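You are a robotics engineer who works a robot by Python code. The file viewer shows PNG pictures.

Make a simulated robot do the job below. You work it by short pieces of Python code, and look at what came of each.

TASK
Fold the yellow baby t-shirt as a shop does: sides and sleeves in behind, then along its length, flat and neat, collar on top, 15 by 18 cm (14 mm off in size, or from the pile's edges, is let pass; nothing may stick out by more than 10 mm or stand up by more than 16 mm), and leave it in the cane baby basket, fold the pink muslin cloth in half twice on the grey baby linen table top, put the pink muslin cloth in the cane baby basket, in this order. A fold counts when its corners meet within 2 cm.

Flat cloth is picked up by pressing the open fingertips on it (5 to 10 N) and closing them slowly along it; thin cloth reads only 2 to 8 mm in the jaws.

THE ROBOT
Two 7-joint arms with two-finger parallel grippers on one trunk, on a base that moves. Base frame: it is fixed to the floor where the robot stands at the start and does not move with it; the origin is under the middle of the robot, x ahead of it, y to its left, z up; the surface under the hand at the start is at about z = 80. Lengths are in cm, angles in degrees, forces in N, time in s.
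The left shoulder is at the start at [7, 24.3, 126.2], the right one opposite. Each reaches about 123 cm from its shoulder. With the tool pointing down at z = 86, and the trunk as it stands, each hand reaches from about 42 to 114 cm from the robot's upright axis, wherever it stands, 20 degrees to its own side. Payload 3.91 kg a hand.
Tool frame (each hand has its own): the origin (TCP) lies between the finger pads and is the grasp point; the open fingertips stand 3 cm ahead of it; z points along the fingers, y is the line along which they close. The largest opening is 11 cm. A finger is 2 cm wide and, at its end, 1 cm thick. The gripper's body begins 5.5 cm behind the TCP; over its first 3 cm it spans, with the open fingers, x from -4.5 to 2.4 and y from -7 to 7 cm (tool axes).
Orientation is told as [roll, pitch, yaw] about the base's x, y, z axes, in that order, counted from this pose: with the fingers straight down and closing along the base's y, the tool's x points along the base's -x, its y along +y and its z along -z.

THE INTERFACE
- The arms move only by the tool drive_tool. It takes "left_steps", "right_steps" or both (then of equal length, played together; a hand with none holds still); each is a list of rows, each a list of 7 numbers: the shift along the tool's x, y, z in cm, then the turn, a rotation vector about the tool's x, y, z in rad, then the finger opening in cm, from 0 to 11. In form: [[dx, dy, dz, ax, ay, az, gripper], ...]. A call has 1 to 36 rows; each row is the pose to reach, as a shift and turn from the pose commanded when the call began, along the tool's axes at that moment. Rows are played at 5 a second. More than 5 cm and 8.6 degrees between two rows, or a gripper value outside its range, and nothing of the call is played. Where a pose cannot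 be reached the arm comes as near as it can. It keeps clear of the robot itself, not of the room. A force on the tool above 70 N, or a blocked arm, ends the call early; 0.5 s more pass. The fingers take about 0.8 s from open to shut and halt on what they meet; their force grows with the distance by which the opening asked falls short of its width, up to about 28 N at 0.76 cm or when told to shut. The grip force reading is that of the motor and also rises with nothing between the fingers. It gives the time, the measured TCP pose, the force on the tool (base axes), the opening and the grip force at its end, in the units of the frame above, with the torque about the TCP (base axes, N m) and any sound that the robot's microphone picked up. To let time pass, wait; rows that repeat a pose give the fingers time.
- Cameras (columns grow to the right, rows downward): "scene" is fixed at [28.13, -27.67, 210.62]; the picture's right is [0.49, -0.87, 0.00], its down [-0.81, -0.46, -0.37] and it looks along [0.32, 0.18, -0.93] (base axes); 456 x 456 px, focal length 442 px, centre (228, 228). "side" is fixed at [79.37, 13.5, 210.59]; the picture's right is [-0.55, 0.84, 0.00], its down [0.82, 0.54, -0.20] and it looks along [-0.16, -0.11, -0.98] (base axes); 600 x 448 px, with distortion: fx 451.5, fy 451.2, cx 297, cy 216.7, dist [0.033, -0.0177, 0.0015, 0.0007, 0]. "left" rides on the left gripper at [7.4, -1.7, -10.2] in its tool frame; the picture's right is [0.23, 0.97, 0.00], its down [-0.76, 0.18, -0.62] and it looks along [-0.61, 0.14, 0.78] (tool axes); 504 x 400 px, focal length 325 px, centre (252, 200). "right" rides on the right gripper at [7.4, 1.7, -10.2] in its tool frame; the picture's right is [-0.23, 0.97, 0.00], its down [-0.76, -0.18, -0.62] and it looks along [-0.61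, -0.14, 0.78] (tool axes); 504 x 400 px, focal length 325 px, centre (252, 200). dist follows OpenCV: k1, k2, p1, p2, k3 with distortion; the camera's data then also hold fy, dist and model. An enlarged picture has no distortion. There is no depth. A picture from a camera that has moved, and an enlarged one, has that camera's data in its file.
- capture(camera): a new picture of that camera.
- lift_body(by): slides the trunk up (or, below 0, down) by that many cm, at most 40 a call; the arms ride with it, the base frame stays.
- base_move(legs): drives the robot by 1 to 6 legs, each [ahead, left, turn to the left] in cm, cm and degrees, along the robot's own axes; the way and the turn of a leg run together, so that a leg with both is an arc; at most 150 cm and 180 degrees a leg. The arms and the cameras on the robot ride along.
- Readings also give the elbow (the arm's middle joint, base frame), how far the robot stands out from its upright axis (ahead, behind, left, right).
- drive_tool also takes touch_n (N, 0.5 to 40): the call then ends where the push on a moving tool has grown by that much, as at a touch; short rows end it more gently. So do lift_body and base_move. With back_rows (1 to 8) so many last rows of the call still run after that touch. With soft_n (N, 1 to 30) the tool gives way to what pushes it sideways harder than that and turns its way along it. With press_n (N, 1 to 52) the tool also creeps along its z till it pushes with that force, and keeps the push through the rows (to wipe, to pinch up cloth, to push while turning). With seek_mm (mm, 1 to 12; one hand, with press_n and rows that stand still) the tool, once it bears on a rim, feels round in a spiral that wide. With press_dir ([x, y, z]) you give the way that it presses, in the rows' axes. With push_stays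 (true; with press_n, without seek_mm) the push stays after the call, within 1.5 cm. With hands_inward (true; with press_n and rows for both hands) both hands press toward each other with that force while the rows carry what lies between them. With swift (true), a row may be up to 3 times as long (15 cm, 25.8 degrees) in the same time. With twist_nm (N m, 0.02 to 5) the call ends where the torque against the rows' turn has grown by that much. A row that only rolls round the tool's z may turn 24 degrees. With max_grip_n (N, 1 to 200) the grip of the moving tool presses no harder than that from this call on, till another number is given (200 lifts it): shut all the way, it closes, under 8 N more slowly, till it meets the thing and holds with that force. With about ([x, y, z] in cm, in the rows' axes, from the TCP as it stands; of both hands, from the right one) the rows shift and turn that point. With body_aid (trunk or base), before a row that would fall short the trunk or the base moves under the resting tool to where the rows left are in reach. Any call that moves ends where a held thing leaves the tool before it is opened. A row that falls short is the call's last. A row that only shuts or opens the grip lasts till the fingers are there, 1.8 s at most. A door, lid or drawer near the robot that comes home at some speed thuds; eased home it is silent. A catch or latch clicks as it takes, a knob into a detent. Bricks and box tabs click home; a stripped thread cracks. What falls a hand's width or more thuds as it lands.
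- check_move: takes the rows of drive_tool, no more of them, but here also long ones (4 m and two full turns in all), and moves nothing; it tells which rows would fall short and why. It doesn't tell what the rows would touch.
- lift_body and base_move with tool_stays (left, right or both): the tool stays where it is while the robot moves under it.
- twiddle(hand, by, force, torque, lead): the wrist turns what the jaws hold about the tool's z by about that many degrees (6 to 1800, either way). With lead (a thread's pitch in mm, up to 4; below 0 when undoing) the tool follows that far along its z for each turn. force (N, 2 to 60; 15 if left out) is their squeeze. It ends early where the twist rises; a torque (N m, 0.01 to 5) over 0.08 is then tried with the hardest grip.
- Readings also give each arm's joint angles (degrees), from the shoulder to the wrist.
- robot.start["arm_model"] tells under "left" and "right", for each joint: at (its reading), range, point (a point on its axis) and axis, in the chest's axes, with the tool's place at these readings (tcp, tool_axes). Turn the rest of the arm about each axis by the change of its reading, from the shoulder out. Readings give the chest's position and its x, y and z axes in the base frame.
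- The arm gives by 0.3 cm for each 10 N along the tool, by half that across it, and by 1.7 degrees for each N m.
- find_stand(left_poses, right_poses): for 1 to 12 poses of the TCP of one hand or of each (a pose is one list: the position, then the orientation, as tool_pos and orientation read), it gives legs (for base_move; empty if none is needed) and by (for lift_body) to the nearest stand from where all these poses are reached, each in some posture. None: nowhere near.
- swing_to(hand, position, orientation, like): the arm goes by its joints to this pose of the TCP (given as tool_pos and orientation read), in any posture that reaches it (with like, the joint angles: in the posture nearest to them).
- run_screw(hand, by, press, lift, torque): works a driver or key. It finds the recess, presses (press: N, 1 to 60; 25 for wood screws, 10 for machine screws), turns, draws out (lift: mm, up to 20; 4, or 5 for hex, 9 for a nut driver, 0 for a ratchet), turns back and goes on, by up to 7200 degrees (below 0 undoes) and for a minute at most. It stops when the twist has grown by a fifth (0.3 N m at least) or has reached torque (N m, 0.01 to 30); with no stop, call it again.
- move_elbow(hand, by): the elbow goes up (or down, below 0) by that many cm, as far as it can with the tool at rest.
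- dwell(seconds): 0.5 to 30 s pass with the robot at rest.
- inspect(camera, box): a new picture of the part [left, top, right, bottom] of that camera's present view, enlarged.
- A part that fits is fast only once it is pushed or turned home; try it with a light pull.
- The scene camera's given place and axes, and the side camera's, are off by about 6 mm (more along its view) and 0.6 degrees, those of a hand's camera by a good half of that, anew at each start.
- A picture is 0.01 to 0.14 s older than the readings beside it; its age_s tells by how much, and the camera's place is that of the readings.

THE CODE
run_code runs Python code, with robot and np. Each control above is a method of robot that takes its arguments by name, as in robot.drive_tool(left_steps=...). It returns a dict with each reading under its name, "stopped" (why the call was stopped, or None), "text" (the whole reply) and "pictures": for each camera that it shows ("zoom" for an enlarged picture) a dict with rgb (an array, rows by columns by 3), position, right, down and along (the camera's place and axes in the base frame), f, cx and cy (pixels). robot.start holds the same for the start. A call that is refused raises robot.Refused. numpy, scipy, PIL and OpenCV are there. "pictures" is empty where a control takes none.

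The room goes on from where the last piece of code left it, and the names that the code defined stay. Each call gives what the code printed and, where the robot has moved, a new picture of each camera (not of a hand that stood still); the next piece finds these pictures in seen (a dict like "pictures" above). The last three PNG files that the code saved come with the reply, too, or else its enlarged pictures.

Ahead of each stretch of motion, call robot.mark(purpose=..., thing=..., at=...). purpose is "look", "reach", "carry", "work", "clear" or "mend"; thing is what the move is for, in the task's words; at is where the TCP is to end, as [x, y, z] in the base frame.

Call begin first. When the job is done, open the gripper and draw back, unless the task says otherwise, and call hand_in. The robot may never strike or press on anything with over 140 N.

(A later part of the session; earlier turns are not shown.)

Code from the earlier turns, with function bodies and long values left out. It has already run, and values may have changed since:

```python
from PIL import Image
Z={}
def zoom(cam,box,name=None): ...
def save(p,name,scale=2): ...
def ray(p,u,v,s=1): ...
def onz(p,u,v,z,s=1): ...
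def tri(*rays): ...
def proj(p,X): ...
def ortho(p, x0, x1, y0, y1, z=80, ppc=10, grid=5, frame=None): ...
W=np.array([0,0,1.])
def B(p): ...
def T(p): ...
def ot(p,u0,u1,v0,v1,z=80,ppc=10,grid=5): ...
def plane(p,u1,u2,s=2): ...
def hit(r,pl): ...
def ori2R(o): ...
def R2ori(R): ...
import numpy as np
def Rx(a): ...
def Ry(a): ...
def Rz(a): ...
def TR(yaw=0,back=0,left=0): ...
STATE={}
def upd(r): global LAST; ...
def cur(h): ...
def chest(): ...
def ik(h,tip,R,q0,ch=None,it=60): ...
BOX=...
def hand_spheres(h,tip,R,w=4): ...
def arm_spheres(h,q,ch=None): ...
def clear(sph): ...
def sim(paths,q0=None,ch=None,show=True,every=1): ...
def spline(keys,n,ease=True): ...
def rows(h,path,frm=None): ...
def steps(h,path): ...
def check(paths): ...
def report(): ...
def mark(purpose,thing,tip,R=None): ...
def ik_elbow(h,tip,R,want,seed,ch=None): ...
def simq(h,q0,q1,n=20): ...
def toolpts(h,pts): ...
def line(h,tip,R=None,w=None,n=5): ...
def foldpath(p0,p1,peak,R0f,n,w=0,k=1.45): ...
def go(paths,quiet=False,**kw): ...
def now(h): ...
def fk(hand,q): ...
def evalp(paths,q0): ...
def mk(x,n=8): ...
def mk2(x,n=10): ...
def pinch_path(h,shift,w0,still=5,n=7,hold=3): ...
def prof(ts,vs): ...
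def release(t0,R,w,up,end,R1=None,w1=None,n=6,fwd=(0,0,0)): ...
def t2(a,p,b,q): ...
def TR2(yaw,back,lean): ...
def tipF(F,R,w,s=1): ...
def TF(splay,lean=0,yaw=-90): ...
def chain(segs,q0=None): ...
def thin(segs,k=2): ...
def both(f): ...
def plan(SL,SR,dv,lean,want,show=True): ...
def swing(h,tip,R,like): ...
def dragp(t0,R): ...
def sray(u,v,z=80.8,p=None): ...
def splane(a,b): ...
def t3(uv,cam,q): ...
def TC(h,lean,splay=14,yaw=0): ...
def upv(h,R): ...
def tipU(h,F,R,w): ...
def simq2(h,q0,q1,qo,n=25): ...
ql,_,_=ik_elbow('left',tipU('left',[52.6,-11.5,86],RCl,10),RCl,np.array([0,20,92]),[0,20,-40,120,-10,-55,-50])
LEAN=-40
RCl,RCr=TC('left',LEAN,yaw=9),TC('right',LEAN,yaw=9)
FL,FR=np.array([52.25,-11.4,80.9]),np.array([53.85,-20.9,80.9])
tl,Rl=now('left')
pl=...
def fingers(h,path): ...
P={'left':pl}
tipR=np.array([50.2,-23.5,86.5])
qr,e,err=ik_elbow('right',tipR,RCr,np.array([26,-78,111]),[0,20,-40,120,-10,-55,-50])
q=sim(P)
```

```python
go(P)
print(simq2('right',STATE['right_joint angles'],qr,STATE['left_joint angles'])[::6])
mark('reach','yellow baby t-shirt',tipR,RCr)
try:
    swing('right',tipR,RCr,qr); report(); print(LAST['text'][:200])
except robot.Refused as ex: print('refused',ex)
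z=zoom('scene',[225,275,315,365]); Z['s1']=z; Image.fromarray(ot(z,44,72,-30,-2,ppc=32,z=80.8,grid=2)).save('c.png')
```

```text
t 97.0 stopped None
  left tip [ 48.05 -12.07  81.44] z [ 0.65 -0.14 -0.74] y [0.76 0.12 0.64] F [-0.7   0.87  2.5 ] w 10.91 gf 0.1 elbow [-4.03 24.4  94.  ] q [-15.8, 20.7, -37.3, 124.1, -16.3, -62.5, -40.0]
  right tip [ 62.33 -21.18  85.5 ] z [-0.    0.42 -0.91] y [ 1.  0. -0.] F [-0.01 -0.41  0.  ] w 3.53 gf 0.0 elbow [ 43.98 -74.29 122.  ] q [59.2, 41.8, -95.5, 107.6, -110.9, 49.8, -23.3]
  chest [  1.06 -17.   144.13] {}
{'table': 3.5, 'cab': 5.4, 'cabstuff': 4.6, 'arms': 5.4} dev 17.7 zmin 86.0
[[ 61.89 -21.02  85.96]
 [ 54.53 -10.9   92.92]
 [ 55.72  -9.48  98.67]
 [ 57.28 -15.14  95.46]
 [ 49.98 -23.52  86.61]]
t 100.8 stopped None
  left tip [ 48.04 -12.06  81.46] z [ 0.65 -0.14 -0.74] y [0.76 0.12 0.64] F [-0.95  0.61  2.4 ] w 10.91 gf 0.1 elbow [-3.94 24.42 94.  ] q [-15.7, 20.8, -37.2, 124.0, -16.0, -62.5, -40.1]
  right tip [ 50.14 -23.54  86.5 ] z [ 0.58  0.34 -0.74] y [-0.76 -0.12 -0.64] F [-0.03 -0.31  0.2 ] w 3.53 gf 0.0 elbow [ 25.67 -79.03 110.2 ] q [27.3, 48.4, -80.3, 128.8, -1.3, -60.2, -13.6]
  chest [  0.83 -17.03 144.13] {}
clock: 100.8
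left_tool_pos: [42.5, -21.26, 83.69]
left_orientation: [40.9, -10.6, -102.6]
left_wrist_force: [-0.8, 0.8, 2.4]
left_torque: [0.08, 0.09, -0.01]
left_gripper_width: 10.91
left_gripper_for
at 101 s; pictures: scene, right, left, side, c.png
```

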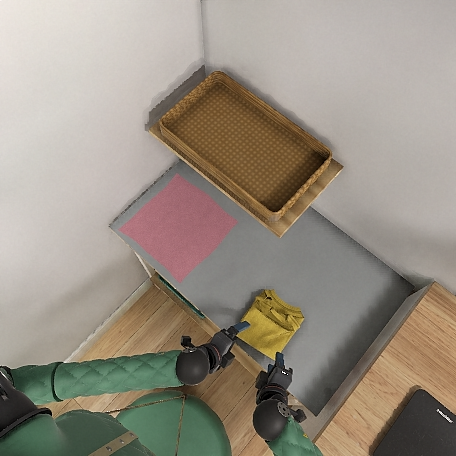

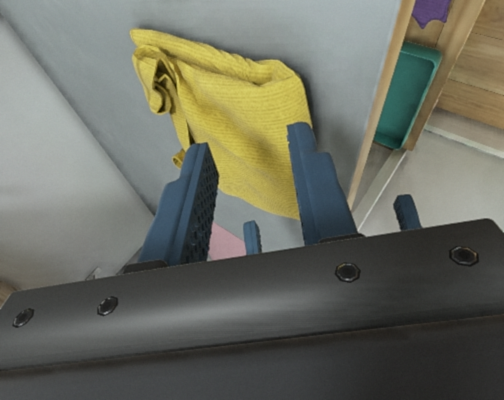

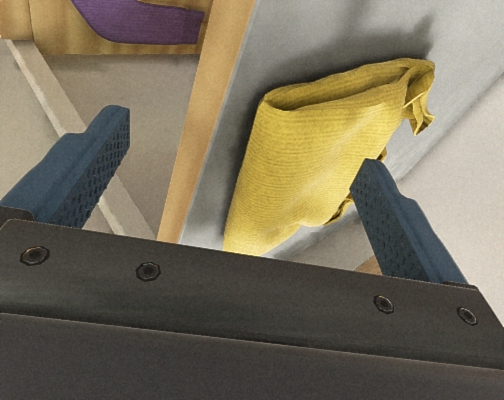

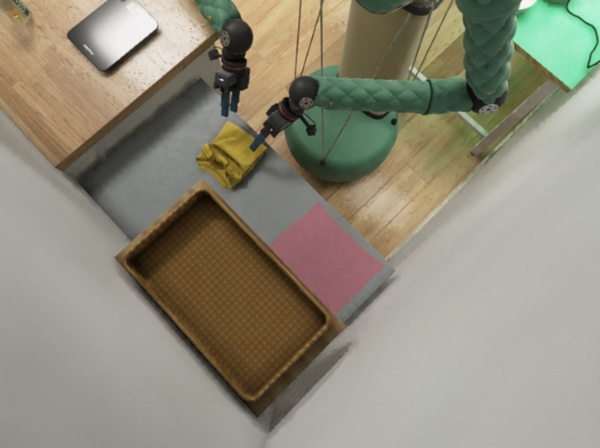

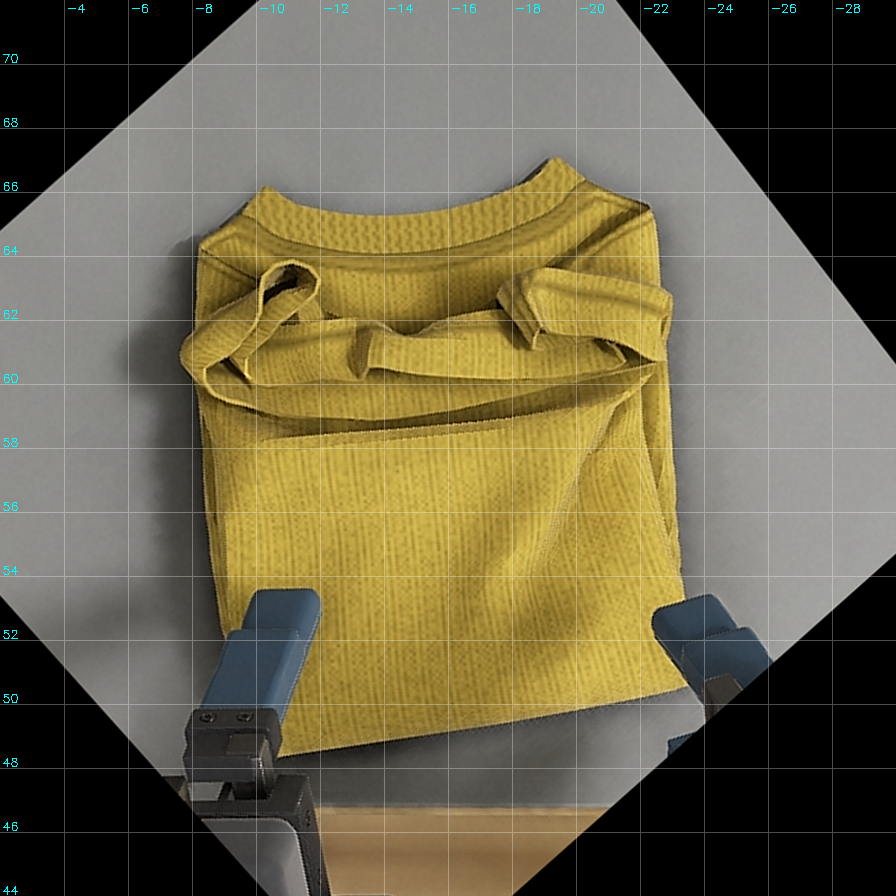

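```python
tl,Rl=now('left'); tr,Rr=now('right')
pr=spline([(0,tr,Rr,3.5),(0.45,tipU('right',FR+[-0.9,-0.8,7.6],RCr,10.8),RCr,10.8),(0.7,tipU('right',FR+[-0.3,-0.1,4],RCr,11),RCr,11),(1,tipU('right',FR+[0,0,0.7],RCr,11),RCr,11)],13)
pl=spline([(0,tl,Rl,11),(0.5,tipU('left',FL+[0,0,3.3],RCl,11),RCl,11),(1,tipU('left',FL+[0,0,0.7],RCl,11),RCl,11)],13)
print(fingers('right',pr)[:,1])
P={'left':pl,'right':pr}; q=sim(P); check(P)
def dragto(h,F0,F1,n=12,still=4,lean1=-50):
    p=[]
    for t in [0]*still+list(0.5*np.arange(1,n+1)/n+0.25*(1-np.cos(np.pi*np.arange(1,n+1)/n))):
        R=TC(h,LEAN+(lean1-LEAN)*t,yaw=9*(1-t)); p.append((tipU(h,F0+(np.array(F1)-F0)*t,R,11),R,11))
    return p
PD={'left':dragto('left',FL+[0,0,.7],[47.3,-11.9,81.6]),'right':dragto('right',FR+[0,0,.7],[47.3,-21.55,81.6])}
sim(PD,q0=q); check({h:P[h]+PD[h] for h in P})
```

```text
[[ 48.17 -23.67  84.98]
 [ 47.32 -23.6   84.44]
 [ 46.43 -23.52  83.77]
 [ 45.62 -23.39  83.01]
 [ 45.03 -23.22  82.24]
 [ 44.78 -22.99  81.55]
 [ 44.88 -22.68  80.34]
 [ 45.12 -22.4   78.63]
 [ 45.28 -22.3   77.35]
 [ 45.38 -22.26  76.36]
 [ 45.46 -22.23  75.56]
 [ 45.5  -22.22  74.96]
 [ 45.53 -22.22  74.53]]
{'left hand table': (5.9, 12), 'right arm cab': (1.7, 12), 'right arm cabstuff': (-0.0, 12), 'right hand table': (4.3, 12), 'right hand cab': (5.4, 0), 'arms': (3.1, 9)}
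 elbows {'left': array([-3.95, 24.05, 93.77]), 'right': array([ 24.56, -75.92, 106.56])} 
 q {'left': array([-16.,  20., -37., 120., -17., -59., -39.]), 'right': array([ 24.,  44., -82., 119.,  -7., -54., -11.])}
{'left': (np.float64(0.5), np.float64(0.1)), 'right': (np.float64(1.7), np.float64(0.3))} every row is in reach
{'left hand table': (5.9, 0), 'right arm cab': (1.2, 7), 'right arm cabstuff': (-0.0, 0), 'right hand table': (4.3, 0), 'arms': (3.0, 7)}
 elbows {'left': array([-8.07, 28.32, 96.5 ]), 'right': array([ 16.91, -74.44, 102.66])} 
 q {'left': array([-21.,  25., -39., 120., -26., -44., -38.]), 'right': array([ 12.,  42., -80., 120., -32., -62.,   0.])}
{'left': (np.float64(0.5), np.float64(1.4)), 'right': (np.float64(1.7), np.float64(1.4))} every row is in reach
at 101 s; pictures: scene, side
```

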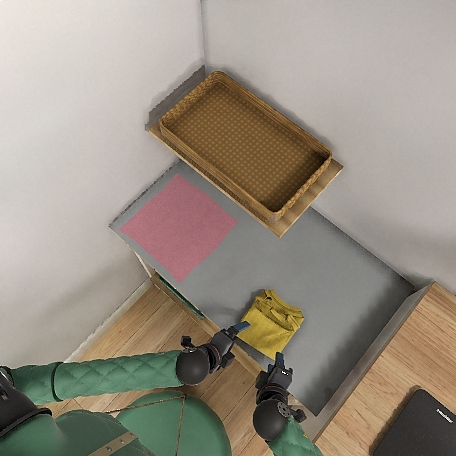

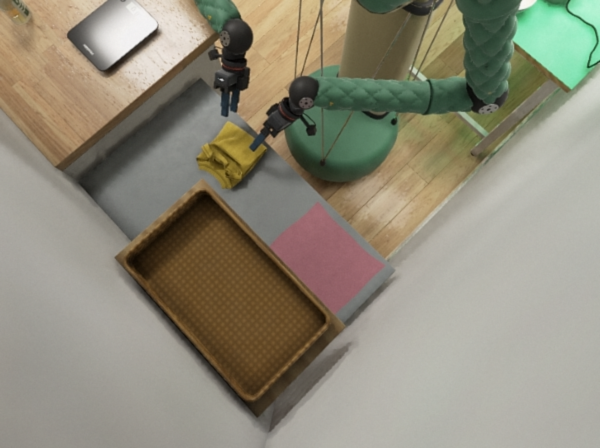

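```python
mark('reach','yellow baby t-shirt',pr[-1][0],pr[-1][1])
go(P)
PD={'left':dragto('left',FL+[0,0,.7],[47.4,-11.9,81.6],lean1=-45),'right':dragto('right',FR+[0,0,.7],[47.4,-21.55,81.6],lean1=-45)}
print('down in tool axes',RCl.T@-W,RCr.T@-W)
z=zoom('left',[150,40,450,280]); save(z,'a.png')
```

```text
t 103.8 stopped None
  left tip [ 48.05 -12.03  78.15] z [ 0.66 -0.14 -0.74] y [0.76 0.12 0.64] F [-0.95  0.61  3.  ] w 10.91 gf 0.1 elbow [-4.23 24.36 94.  ] q [-16.0, 20.6, -37.3, 120.3, -17.0, -58.8, -38.8]
  right tip [ 49.68 -21.6   78.06] z [ 0.58  0.34 -0.74] y [-0.76 -0.12 -0.64] F [-0.33 -0.38  0.3 ] w 10.84 gf 0.4 elbow [ 24.18 -75.98 106.3 ] q [23.0, 44.0, -81.0, 119.6, -7.4, -54.9, -11.8]
  chest [  0.79 -17.01 144.14] {}
down in tool axes [ 0.19 -0.64  0.74] [0.19 0.64 0.74]
at 104 s; pictures: scene, right, left, side, a.png
```

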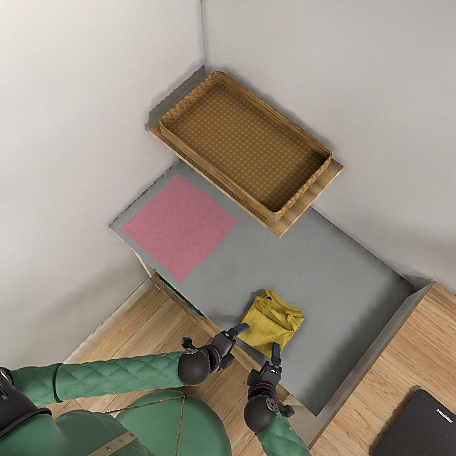

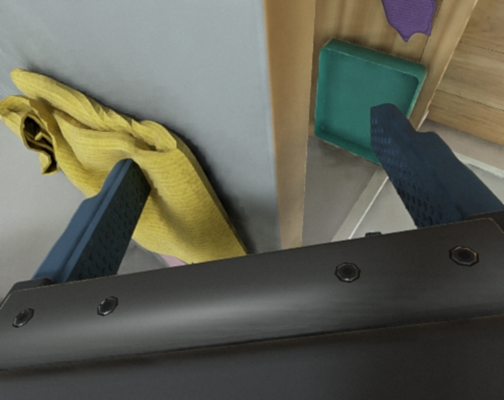

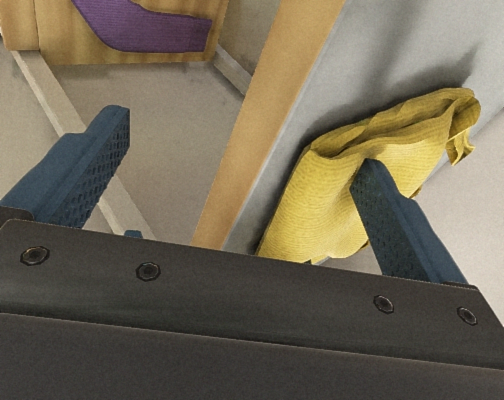

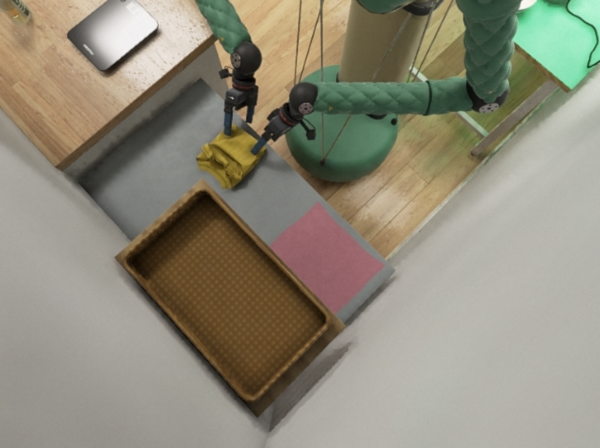

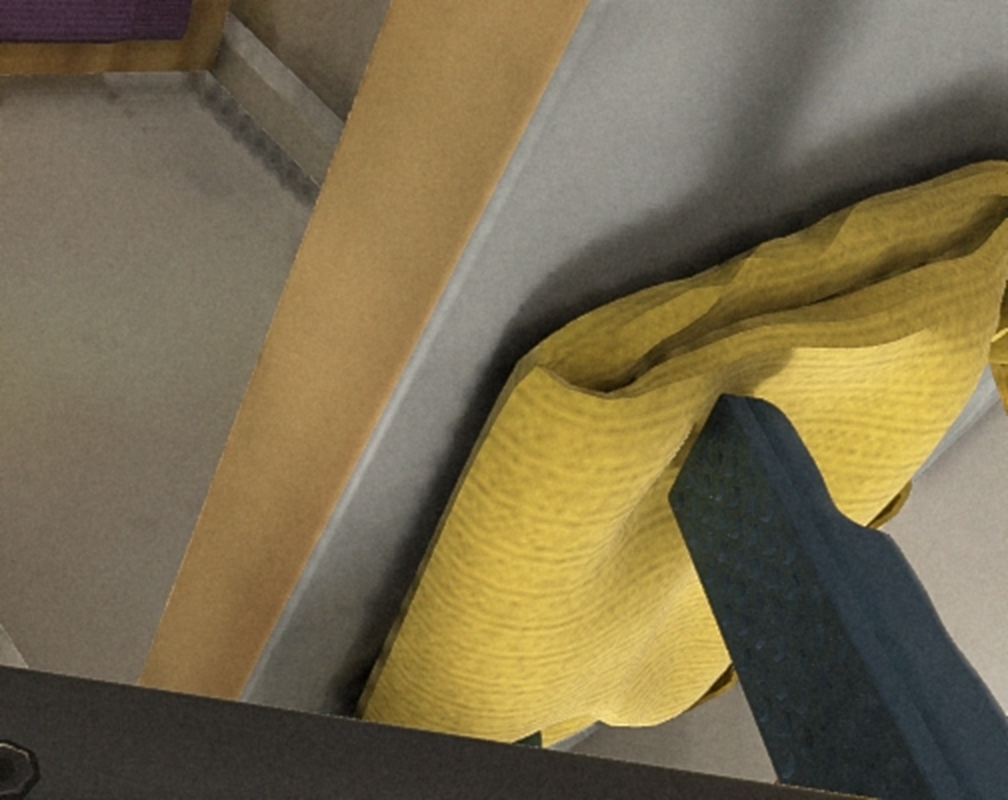

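```python
mark('work','yellow baby t-shirt',tipU('right',[47.3,-21.55,80.85],TC('right',-45),11),TC('right',-45))
go({'left':line('left',now('left')[0]-[0,0,0.78],n=3),'right':line('right',now('right')[0]-[0,0,0.78],n=3)})
for h in('left','right'):
    t,R=cur(h); print(h,t+STATE[h+'_gripper_width']/2*upv(h,R))
```

```text
t 104.8 stopped None
  left tip [ 48.07 -12.02  77.47] z [ 0.66 -0.14 -0.74] y [0.75 0.12 0.65] F [-0.66  0.67  5.8 ] w 10.94 gf 1.2 elbow [-4.31 24.24 94.  ] q [-16.1, 20.5, -37.3, 119.4, -17.5, -57.9, -38.5]
  right tip [ 49.65 -21.58  77.44] z [ 0.58  0.34 -0.74] y [-0.75 -0.12 -0.65] F [-0.72 -0.46  4.4 ] w 10.87 gf 0.7 elbow [ 23.94 -75.83 106.  ] q [22.5, 43.8, -80.9, 118.8, -8.3, -54.2, -11.5]
  chest [  0.72 -17.01 144.15] {}
left [ 52.19 -11.39  81.01]
right [ 53.75 -20.95  80.95]
at 105 s; pictures: scene, right, left, side
```

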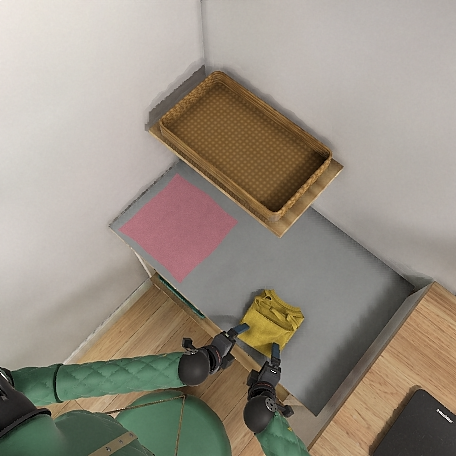

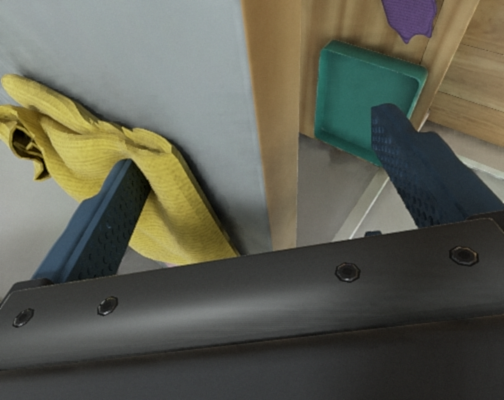

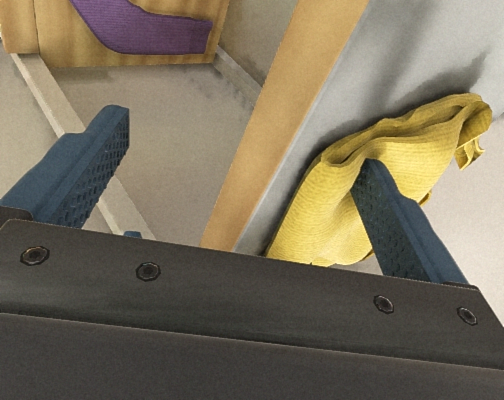

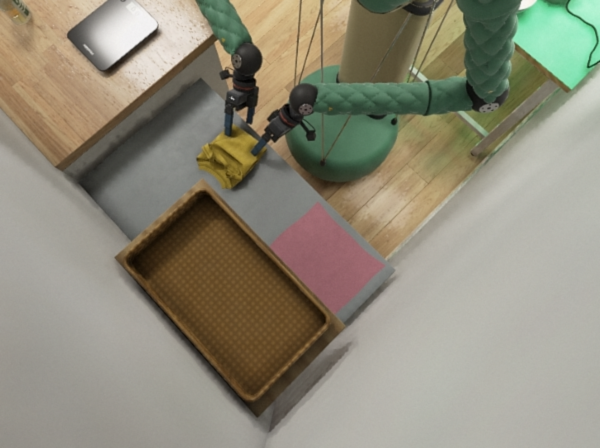

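```python
PD={}
for h,F1 in(('left',[47.3,-11.9]),('right',[47.3,-21.55])):
    t,R=now(h); F0=t+5.5*upv(h,R); PD[h]=dragto(h,F0,F1+[F0[2]+0.02],n=12,still=0,lean1=-45)
sim(PD); go(PD)
z=zoom('scene',[215,285,305,375]); Z['s1']=z; Image.fromarray(ot(z,38,66,-30,-2,ppc=32,z=80.8,grid=2)).save('c.png')
```

```text
{'left hand table': (5.6, 0), 'right arm cab': (0.9, 1), 'right arm cabstuff': (-0.0, 0), 'right hand table': (3.8, 0), 'arms': (3.0, 3)}
 elbows {'left': array([-6.73, 28.92, 96.34]), 'right': array([ 17.42, -74.51, 102.91])} 
 q {'left': array([-19.,  26., -40., 121., -19., -49., -40.]), 'right': array([ 13.,  42., -79., 121., -25., -62.,  -2.])}
t 107.8 stopped None
  left tip [ 43.38 -11.83  77.1 ] z [ 0.69 -0.24 -0.69] y [0.71 0.   0.71] F [-0.67  1.18  5.9 ] w 10.94 gf 1.7 elbow [-6.99 28.98 96.6 ] q [-19.7, 26.1, -39.9, 121.2, -20.1, -48.9, -39.9]
  right tip [ 43.46 -21.54  77.09] z [ 0.69  0.25 -0.68] y [-0.7   0.   -0.71] F [0.51 0.01 3.9 ] w 10.87 gf 1.0 elbow [ 17.55 -74.67 102.9 ] q [12.8, 42.2, -79.6, 121.0, -25.7, -62.1, -1.8]
  chest [  0.62 -16.94 144.19] {}
at 108 s; pictures: scene, right, left, side, c.png
```

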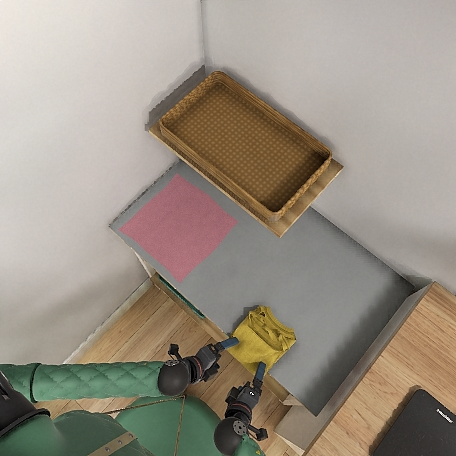

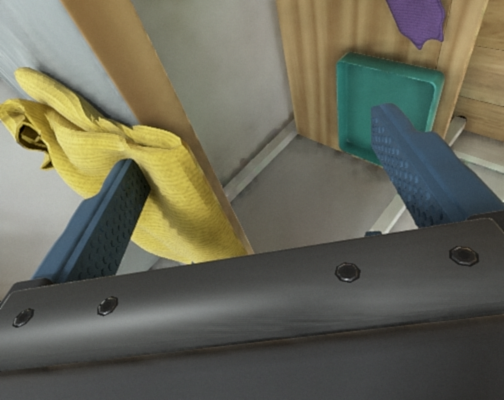

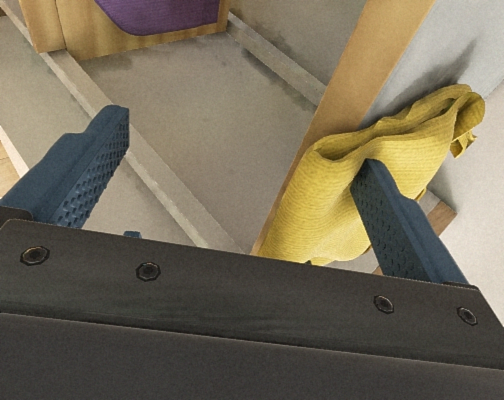

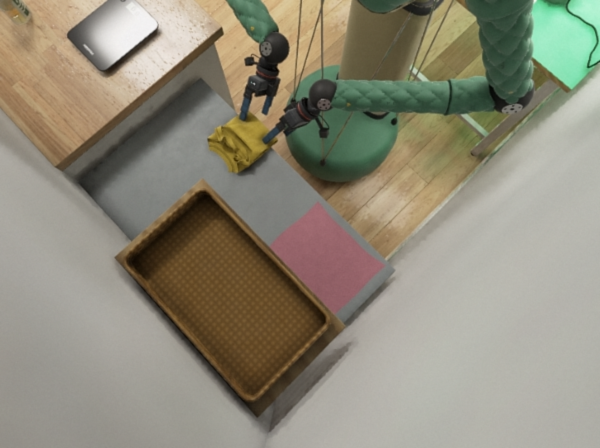

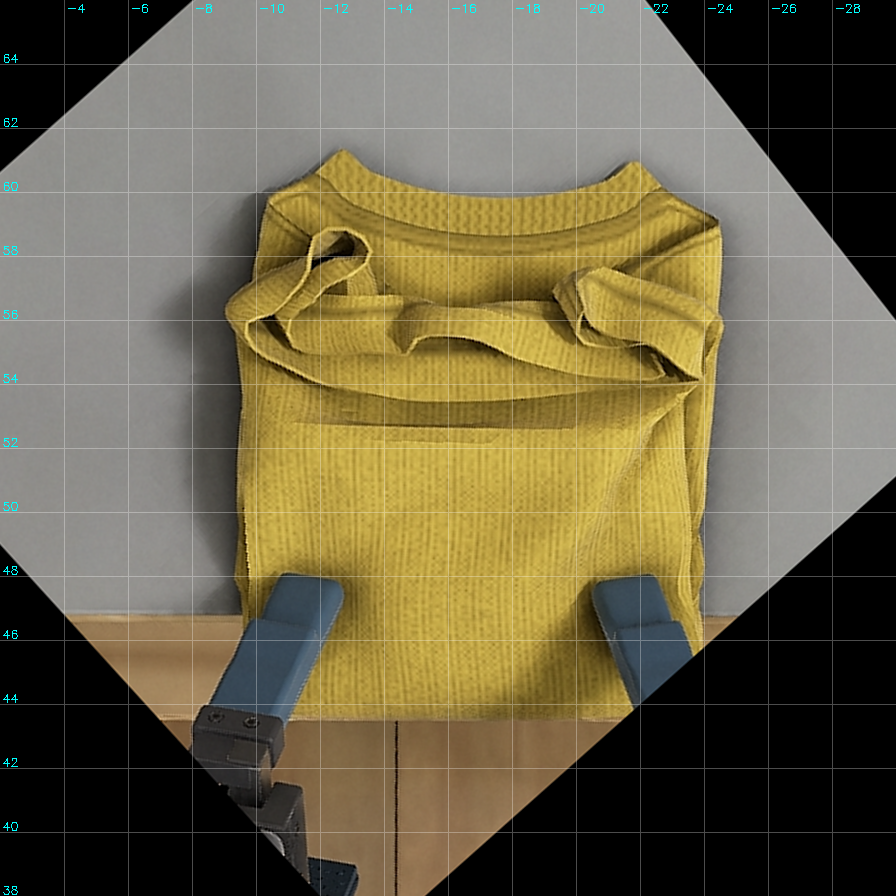

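```python
PC_={}
ws=[10,8.7,7.3,6,4.8,3.7,2.8,2.1,1.5,1.0,0.5,0,0,0,0]
for h in('left','right'):
    t,R=now(h); F0=t+5.5*upv(h,R); F1=np.array([46.85,F0[1],81.35]); p=[]
    for i,w in enumerate(ws):
        s=min(1,(i+1)/8); R=TC(h,-45-5*s); p.append((tipU(h,F0+(F1-F0)*s,R,max(w,0.8)),R,w))
    PC_[h]=p
sim(PC_); check(PC_)
mark('reach','yellow baby t-shirt',PC_['right'][-1][0],PC_['right'][-1][1])
go(PC_,max_grip_n=15)
z=zoom('left',[120,20,420,260]); save(z,'a.png')
z=zoom('right',[80,20,380,260]); save(z,'b.png')
z=zoom('scene',[215,285,305,375]); Z['s1']=z; Image.fromarray(ot(z,38,66,-30,-2,ppc=32,z=80.8,grid=2)).save('c.png')
```

```text
{'right arm cab': (3.8, 3), 'right arm cabstuff': (5.0, 10), 'arms': (3.1, 0)}
 elbows {'left': array([-5.2 , 28.77, 95.84]), 'right': array([ 18.78, -74.79, 103.64])} 
 q {'left': array([-17.,  26., -39., 123., -21., -49., -41.]), 'right': array([ 15.,  42., -78., 123., -27., -63.,  -3.])}
{'left': (np.float64(0.7), np.float64(0.7)), 'right': (np.float64(0.7), np.float64(0.6))} every row is in reach
t 113.4 stopped None
  left tip [ 46.55 -11.86  81.13] z [ 0.74 -0.24 -0.63] y [0.64 0.   0.76] F [-1.25  0.55  4.  ] w 0.94 gf 15.5 elbow [-5.43 28.91 96.  ] q [-17.9, 25.9, -39.2, 123.4, -21.5, -48.9, -40.5]
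  right tip [ 46.54 -21.57  81.05] z [ 0.74  0.25 -0.62] y [-0.64  0.   -0.77] F [0.6  0.54 2.8 ] w 0.97 gf 15.7 elbow [ 18.75 -75.02 103.5 ] q [14.6, 42.6, -78.5, 123.3, -27.7, -63.1, -2.8]
  chest [  0.68 -16.94 144.14] {}
at 113 s; pictures: scene, right, left, side, a.png, b.png, c.png
```

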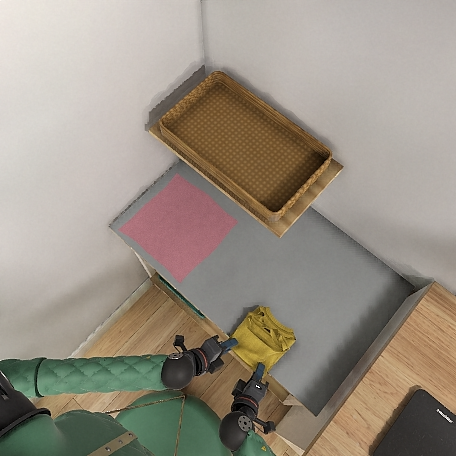

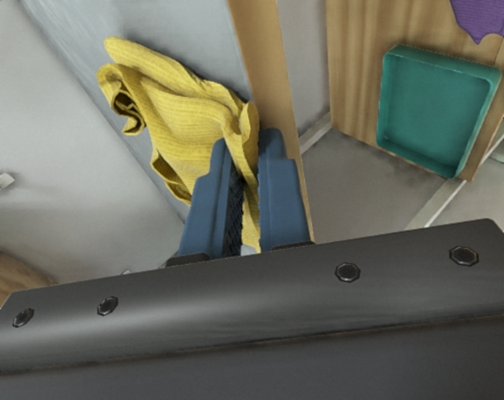

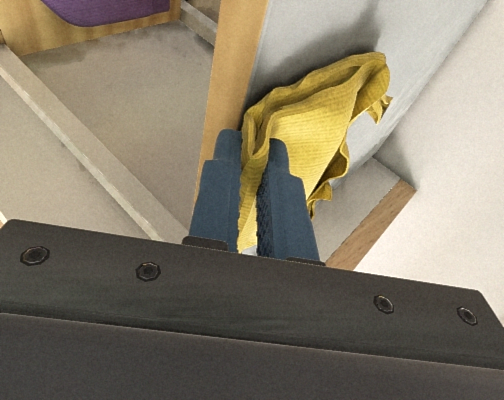

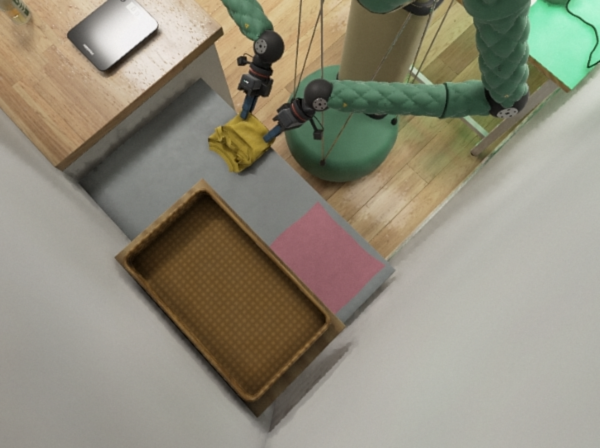

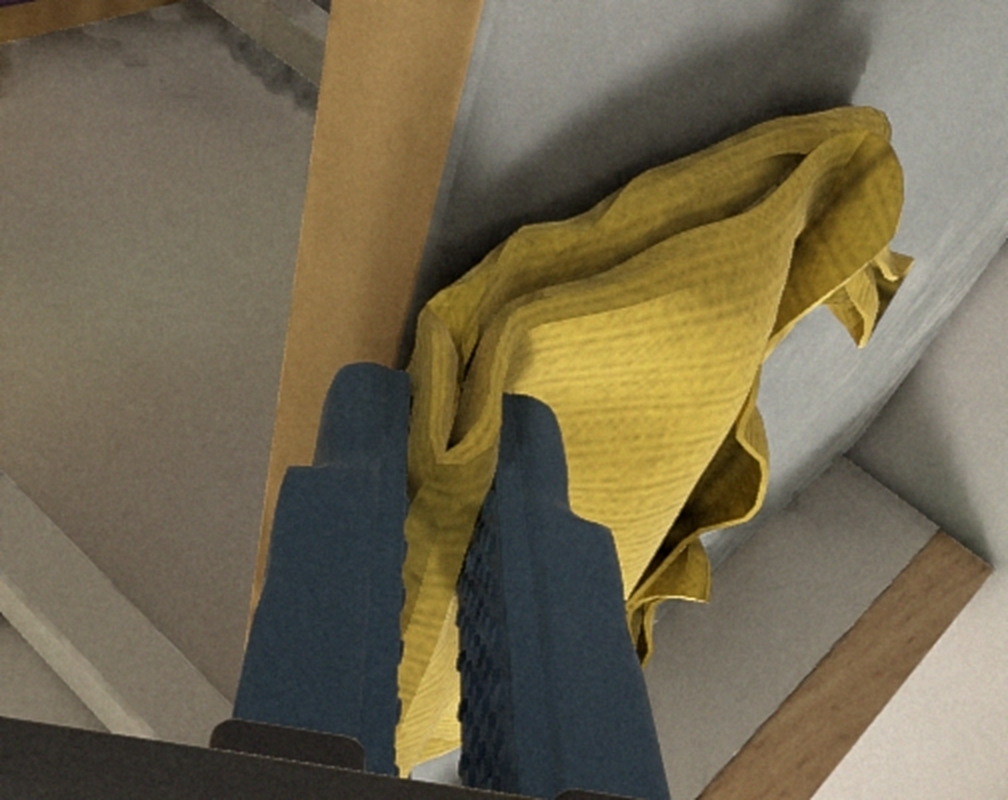

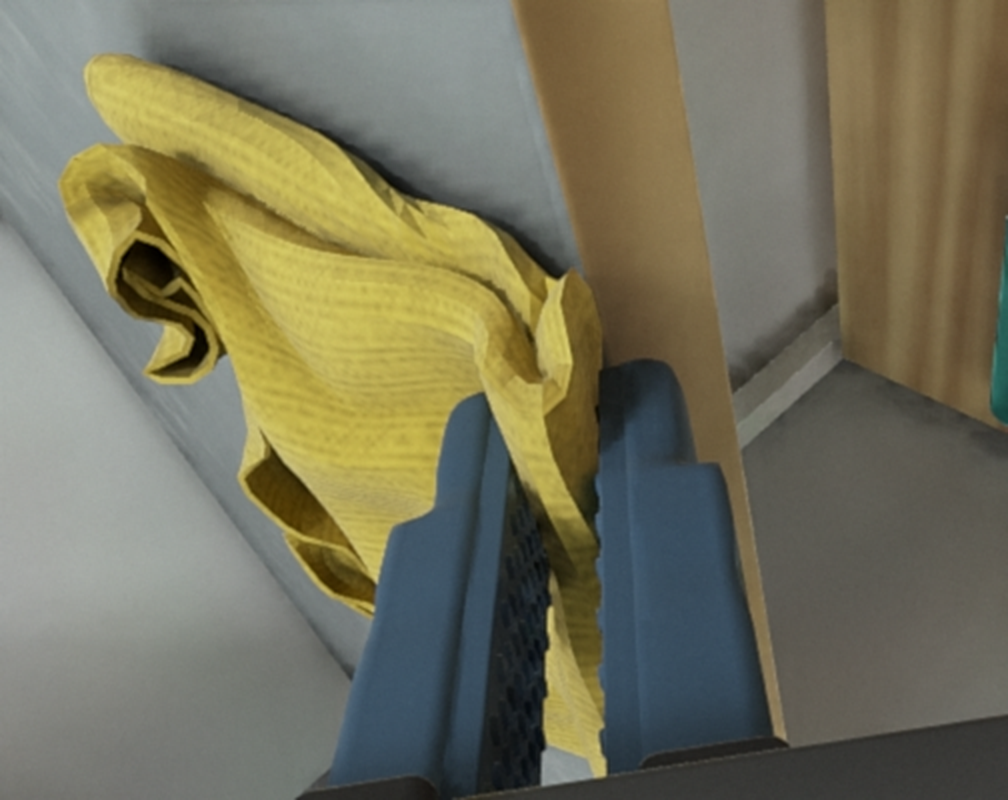

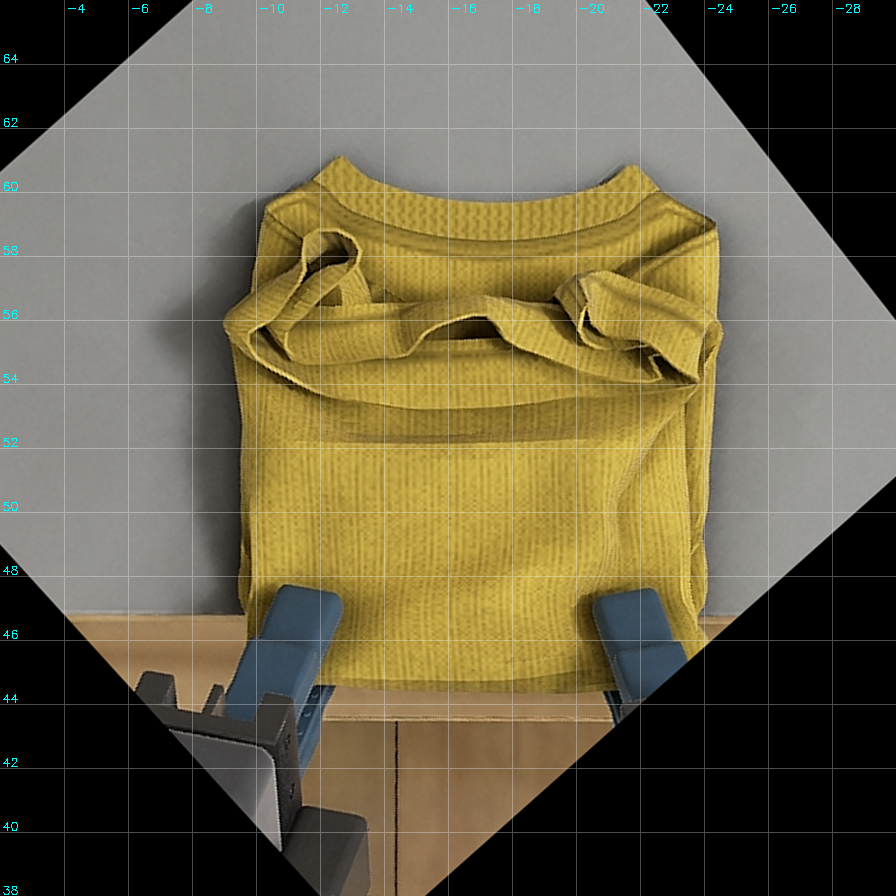

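```python
HS=4.85
def pair(keys,n,w=0,ease=True):
    """keys: (t,(u,v,z) of the middle,lean,yaw)"""
    out={}
    for h,s in(('left',1),('right',-1)):
        out[h]=spline([(t,np.array(c,float)+Rz(yw)@np.array([0,s*HS,0]),TC(h,ln,yaw=yw),w) for t,c,ln,yw in keys],n,ease)
    return out
def midnow(): return (now('left')[0]+now('right')[0])/2
m0=midnow(); print(m0,now('left')[0]-now('right')[0])
PL=pair([(0,m0,-50,0),(0.3,[49,m0[1],87.5],-50,0),(0.7,[55,m0[1],96],-47,0),(1,[56,m0[1],103],-45,0)],16)
q1=sim(PL)
for turn,dv in((0,0),(20,0),(25,0)):
    print('== turn',turn)
    c,C=chest(); ax=np.array([0.3,-16.85,0]); rot=lambda p: Rz(turn)@(np.array(p)-ax)+ax+[0,dv,5]
    ch=(rot(c),Rz(turn)@C); m1=rot([56,m0[1],103])
    PB=pair([(0,m1,-45,turn),(0.6,[60,6.5,123],-50,turn*.3),(1,[65,8.2,126],-48,0)],14)
    q=sim(PB,q0=q1,ch=ch)
    PE=pair([(0,[65,8.2,126],-48,0),(0.35,[76,8.2,125],-42,0),(0.65,[83,8.2,119.5],-30,0),(0.85,[86.6,8.2,115],-15,0),(1,[87.6,8.2,113.2],0,0)],20)
    for k in range(0,20,5): q=sim({h:PE[h][k:k+5] for h in PE},q0=q,ch=ch)
```

```text
[ 46.59 -16.73  81.04] [0.   9.65 0.  ]
{'right arm cab': (4.2, 0), 'right arm cabstuff': (4.8, 2), 'arms': (3.1, 0)}
 elbows {'left': array([12.26, 26.51, 93.73]), 'right': array([ 30.82, -75.21, 109.66])} 
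 q {'left': array([  3.,  23., -36., 137.,   1., -82., -50.]), 'right': array([ 32.,  43., -69., 137.,   6., -79., -15.])}
== turn 0
{'left arm wallL': (-8.0, 10), 'arms': (3.1, 0), 'left ik': (np.float64(-0.4), 4)}
 elbows {'left': array([ 17.95,  43.83, 110.53]), 'right': array([ 49.15, -45.49, 115.52])} 
 q {'left': array([ 11.,  43.,  -5., 138.,  41., -82., -58.]), 'right': array([  50.,    8.,  -65.,  121.,   11., -101.,  -21.])}
{'left arm wallL': (-7.6, 0), 'arms': (3.1, 0)}
 elbows {'left': array([ 23.74,  42.13, 111.07]), 'right': array([ 50.21, -45.62, 116.91])} 
 q {'left': array([ 19.,  40., -10., 129.,  42., -84., -60.]), 'right': array([ 51.,   9., -62., 113.,  16., -96., -24.])}
{'left arm wallL': (-5.6, 0), 'arms': (3.1, 0)}
 elbows {'left': array([ 30.66,  39.29, 112.33]), 'right': array([ 51.27, -44.34, 118.21])} 
 q {'left': array([ 28.,  37., -16., 116.,  45., -87., -63.]), 'right': array([ 53.,   7., -57., 101.,  24., -91., -29.])}
{'left arm wallL': (-2.6, 0), 'arms': (3.1, 0)}
 elbows {'left': array([ 37.33,  35.38, 114.12]), 'right': array([ 52.08, -40.68, 119.21])} 
 q {'left': array([ 37.,  32., -22.,  98.,  50., -96., -65.]), 'right': array([ 54.,   3., -53.,  83.,  38., -91., -36.])}
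{'left arm wallL': (1.4, 0), 'left hand rimB': (5.5, 4), 'left hand wallB': (3.0, 4), 'right hand rimB': (5.5, 4), 'right hand rimR': (5.5, 2), 'right hand wallB': (3.0, 4), 'arms': (3.1, 0)}
 elbows {'left': array([ 42.78,  32.  , 116.88]), 'right': array([ 53.4 , -36.22, 121.71])} 
 q {'left': array([  44.,   28.,  -25.,   83.,   55., -109.,  -65.]), 'right': array([ 57.,  -2., -48.,  67.,  50., -98., -40.])}
== turn 20
{'left arm wallL': (-0.9, 12), 'arms': (3.1, 0)}
 elbows {'left': array([ 16.59,  36.93, 107.08]), 'right': array([ 57.88, -45.67, 117.44])} 
 q {'left': array([ 29.,  24., -27., 127.,  37., -86., -67.]), 'right': array([  47.,   28.,  -58.,  131.,   13., -106.,  -12.])}
{'left arm wallL': (-0.7, 0), 'arms': (3.1, 0)}
 elbows {'left': array([ 21.81,  35.5 , 108.78]), 'right': array([ 58.51, -46.93, 118.69])} 
 q {'left': array([ 34.,  21., -29., 118.,  38., -86., -68.]), 'right': array([  48.,   30.,  -54.,  124.,   18., -100.,  -15.])}
{'left arm wallL': (0.9, 0), 'arms': (3.1, 0)}
 elbows {'left': array([ 28.23,  33.25, 111.71]), 'right': array([ 58.97, -46.97, 119.36])} 
 q {'left': array([ 41.,  16., -32., 104.,  40., -88., -71.]), 'right': array([ 49.,  30., -50., 113.,  27., -94., -20.])}
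{'left arm wallL': (3.3, 0), 'arms': (3.1, 0)}
 elbows {'left': array([ 34.76,  29.91, 115.67]), 'right': array([ 59.12, -44.6 , 118.91])} 
 q {'left': array([ 48.,  10., -35.,  83.,  44., -95., -73.]), 'right': array([ 49.,  27., -46.,  97.,  42., -92., -26.])}
{'left hand rimB': (5.5, 4), 'left hand wallB': (3.0, 4), 'right hand rimB': (5.5, 4), 'right hand rimR': (5.5, 2), 'right hand wallB': (3.0, 4), 'arms': (3.1, 0)}
 elbows {'left': array([ 40.25,  26.71, 120.57]), 'right': array([ 59.96, -40.91, 119.48])} 
 q {'left': array([  55.,    5.,  -37.,   66.,   49., -106.,  -73.]), 'right': array([ 51.,  23., -42.,  84.,  56., -98., -30.])}
== turn 25
{'left arm wallL': (0.8, 13), 'arms': (3.1, 7)}
 elbows {'left': array([ 15.93,  35.15, 106.79]), 'right': array([ 60.05, -45.69, 118.45])} 
 q {'left': array([ 31.,  19., -31., 125.,  37., -86., -69.]), 'right': array([  46.,   34.,  -56.,  134.,   14., -107.,  -10.])}
{'left arm wallL': (1.0, 0), 'arms': (3.1, 0)}
 elbows {'left': array([ 21.06,  33.86, 108.76]), 'right': array([ 60.56, -47.3 , 119.76])} 
 q {'left': array([ 36.,  16., -33., 115.,  37., -86., -71.]), 'right': array([  47.,   36.,  -52.,  127.,   19., -101.,  -13.])}
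{'left arm wallL': (2.5, 0), 'arms': (3.1, 0)}
 elbows {'left': array([ 27.43,  31.76, 112.07]), 'right': array([ 60.86, -47.71, 120.38])} 
 q {'left': array([ 43.,  11., -35., 100.,  39., -88., -73.]), 'right': array([ 47.,  36., -48., 116.,  29., -94., -17.])}
{'left arm wallL': (4.8, 0), 'arms': (3.1, 0)}
 elbows {'left': array([ 34.01,  28.5 , 116.57]), 'right': array([ 60.89, -45.68, 119.68])} 
 q {'left': array([ 50.,   5., -38.,  79.,  43., -94., -75.]), 'right': array([ 47.,  34., -44., 100.,  44., -92., -24.])}
{'left hand rimB': (5.5, 4), 'left hand wallB': (3.0, 4), 'right hand rimB': (5.5, 4), 'right hand rimR': (5.5, 2), 'right hand wallB': (3.0, 4), 'arms': (3.1, 0)}
 elbows {'left': array([ 39.58,  25.23, 122.14]), 'right': array([ 61.63, -42.18, 119.84])} 
 q {'left': array([  57.,   -1.,  -39.,   61.,   48., -105.,  -75.]), 'right': array([ 49.,  30., -41.,  88.,  59., -97., -28.])}
at 113 s; pictures: none, as the robot has not moved
```

```python
check(PL)
mark('carry','yellow baby t-shirt',PL['right'][-1][0],PL['right'][-1][1])
go(PL)
z=zoom('scene',[215,265,305,365]); save(z,'a.png')
z=zoom('side',[180,85,290,190]); save(z,'b.png')
```

```text
{'left': (np.float64(2.3), np.float64(0.8)), 'right': (np.float64(2.3), np.float64(0.8))} every row is in reach
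t 117.2 stopped None
  left tip [ 55.97 -11.86 103.07] z [ 0.69 -0.24 -0.69] y [0.71 0.   0.71] F [-1.28  0.23  2.6 ] w 0.9 gf 14.4 elbow [11.8  26.45 93.7 ] q [1.9, 22.9, -36.1, 138.3, 0.6, -82.0, -50.1]
  right tip [ 56.   -21.62 103.03] z [ 0.69  0.25 -0.69] y [-0.71 -0.   -0.71] F [-0.12  0.08 -0.2 ] w 0.94 gf 15.1 elbow [ 30.99 -75.3  109.5 ] q [32.4, 42.9, -69.3, 138.3, 5.1, -80.2, -15.2]
  chest [  1.05 -16.97 144.14] {}
at 118 s; pictures: scene, right, left, side, a.png, b.png
```

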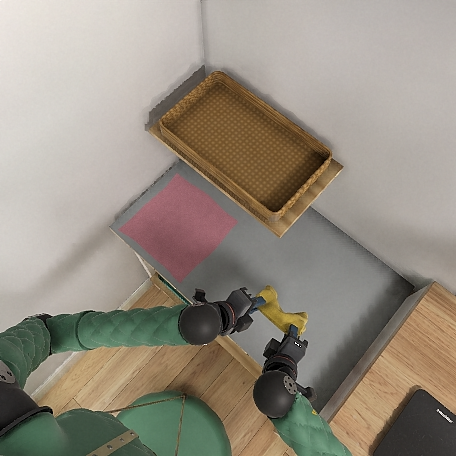

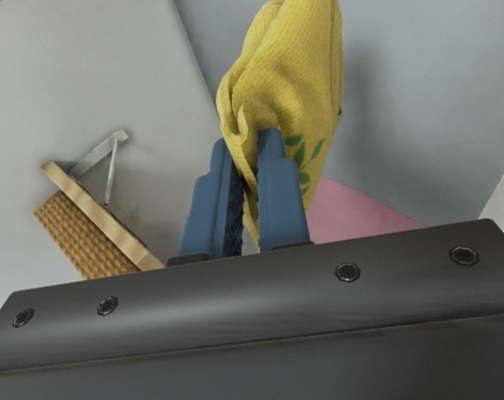

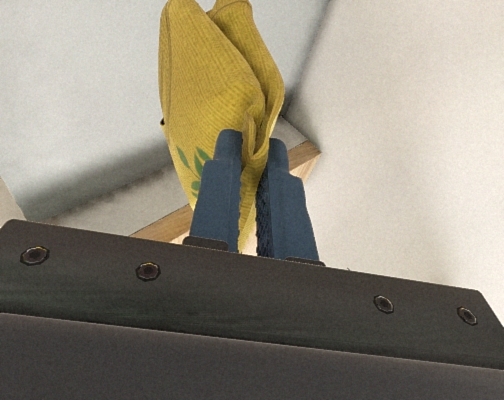

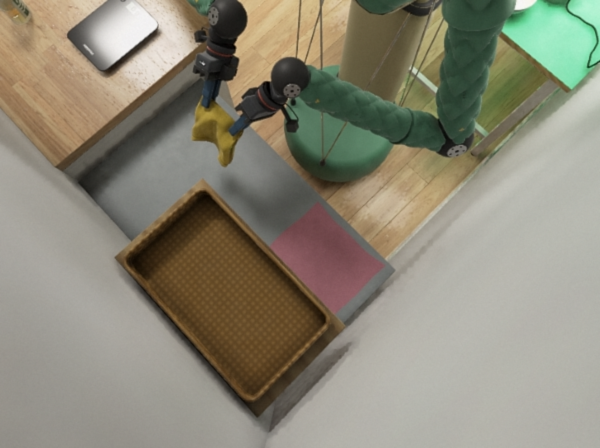

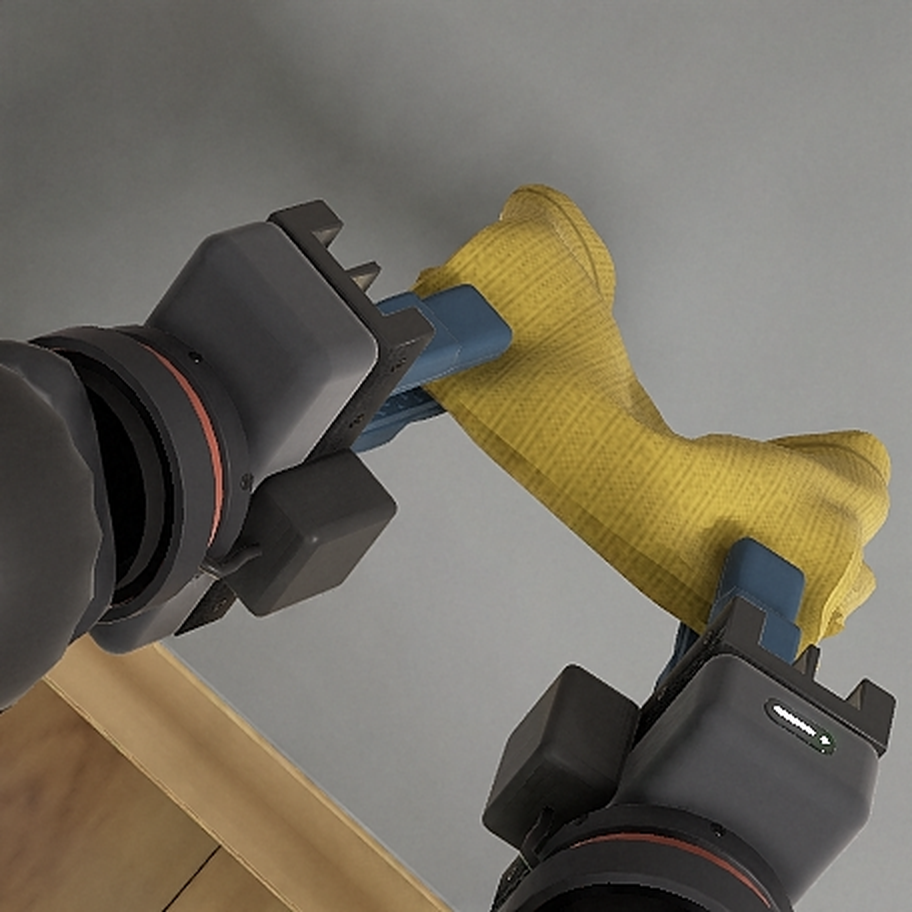

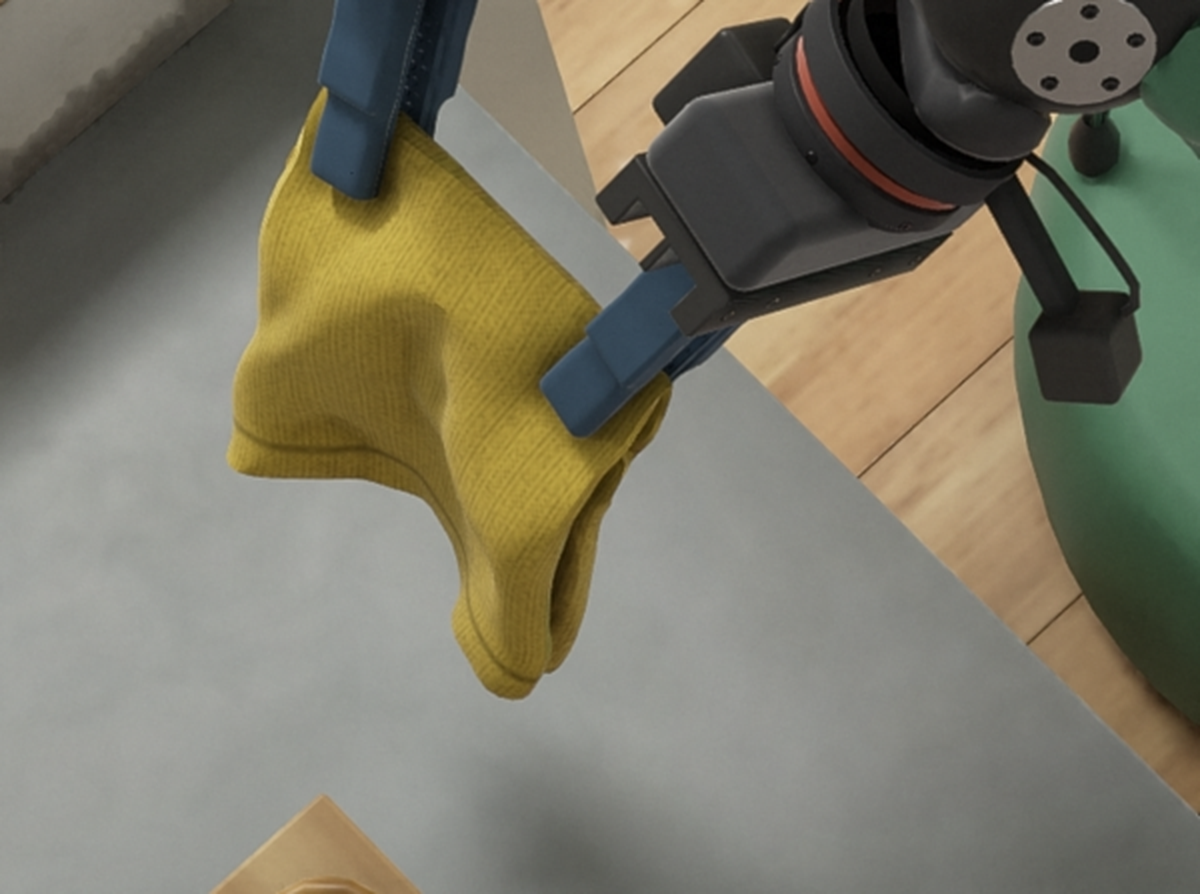

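```python
z=zoom('left',[100,0,350,200]); save(z,'a.png')
z=zoom('right',[160,0,410,200]); save(z,'b.png')
z=zoom('right',[0,100,220,290]); save(z,'c.png'); Z['brk']=z
```

```text
at 118 s; pictures: a.png, b.png, c.png
```

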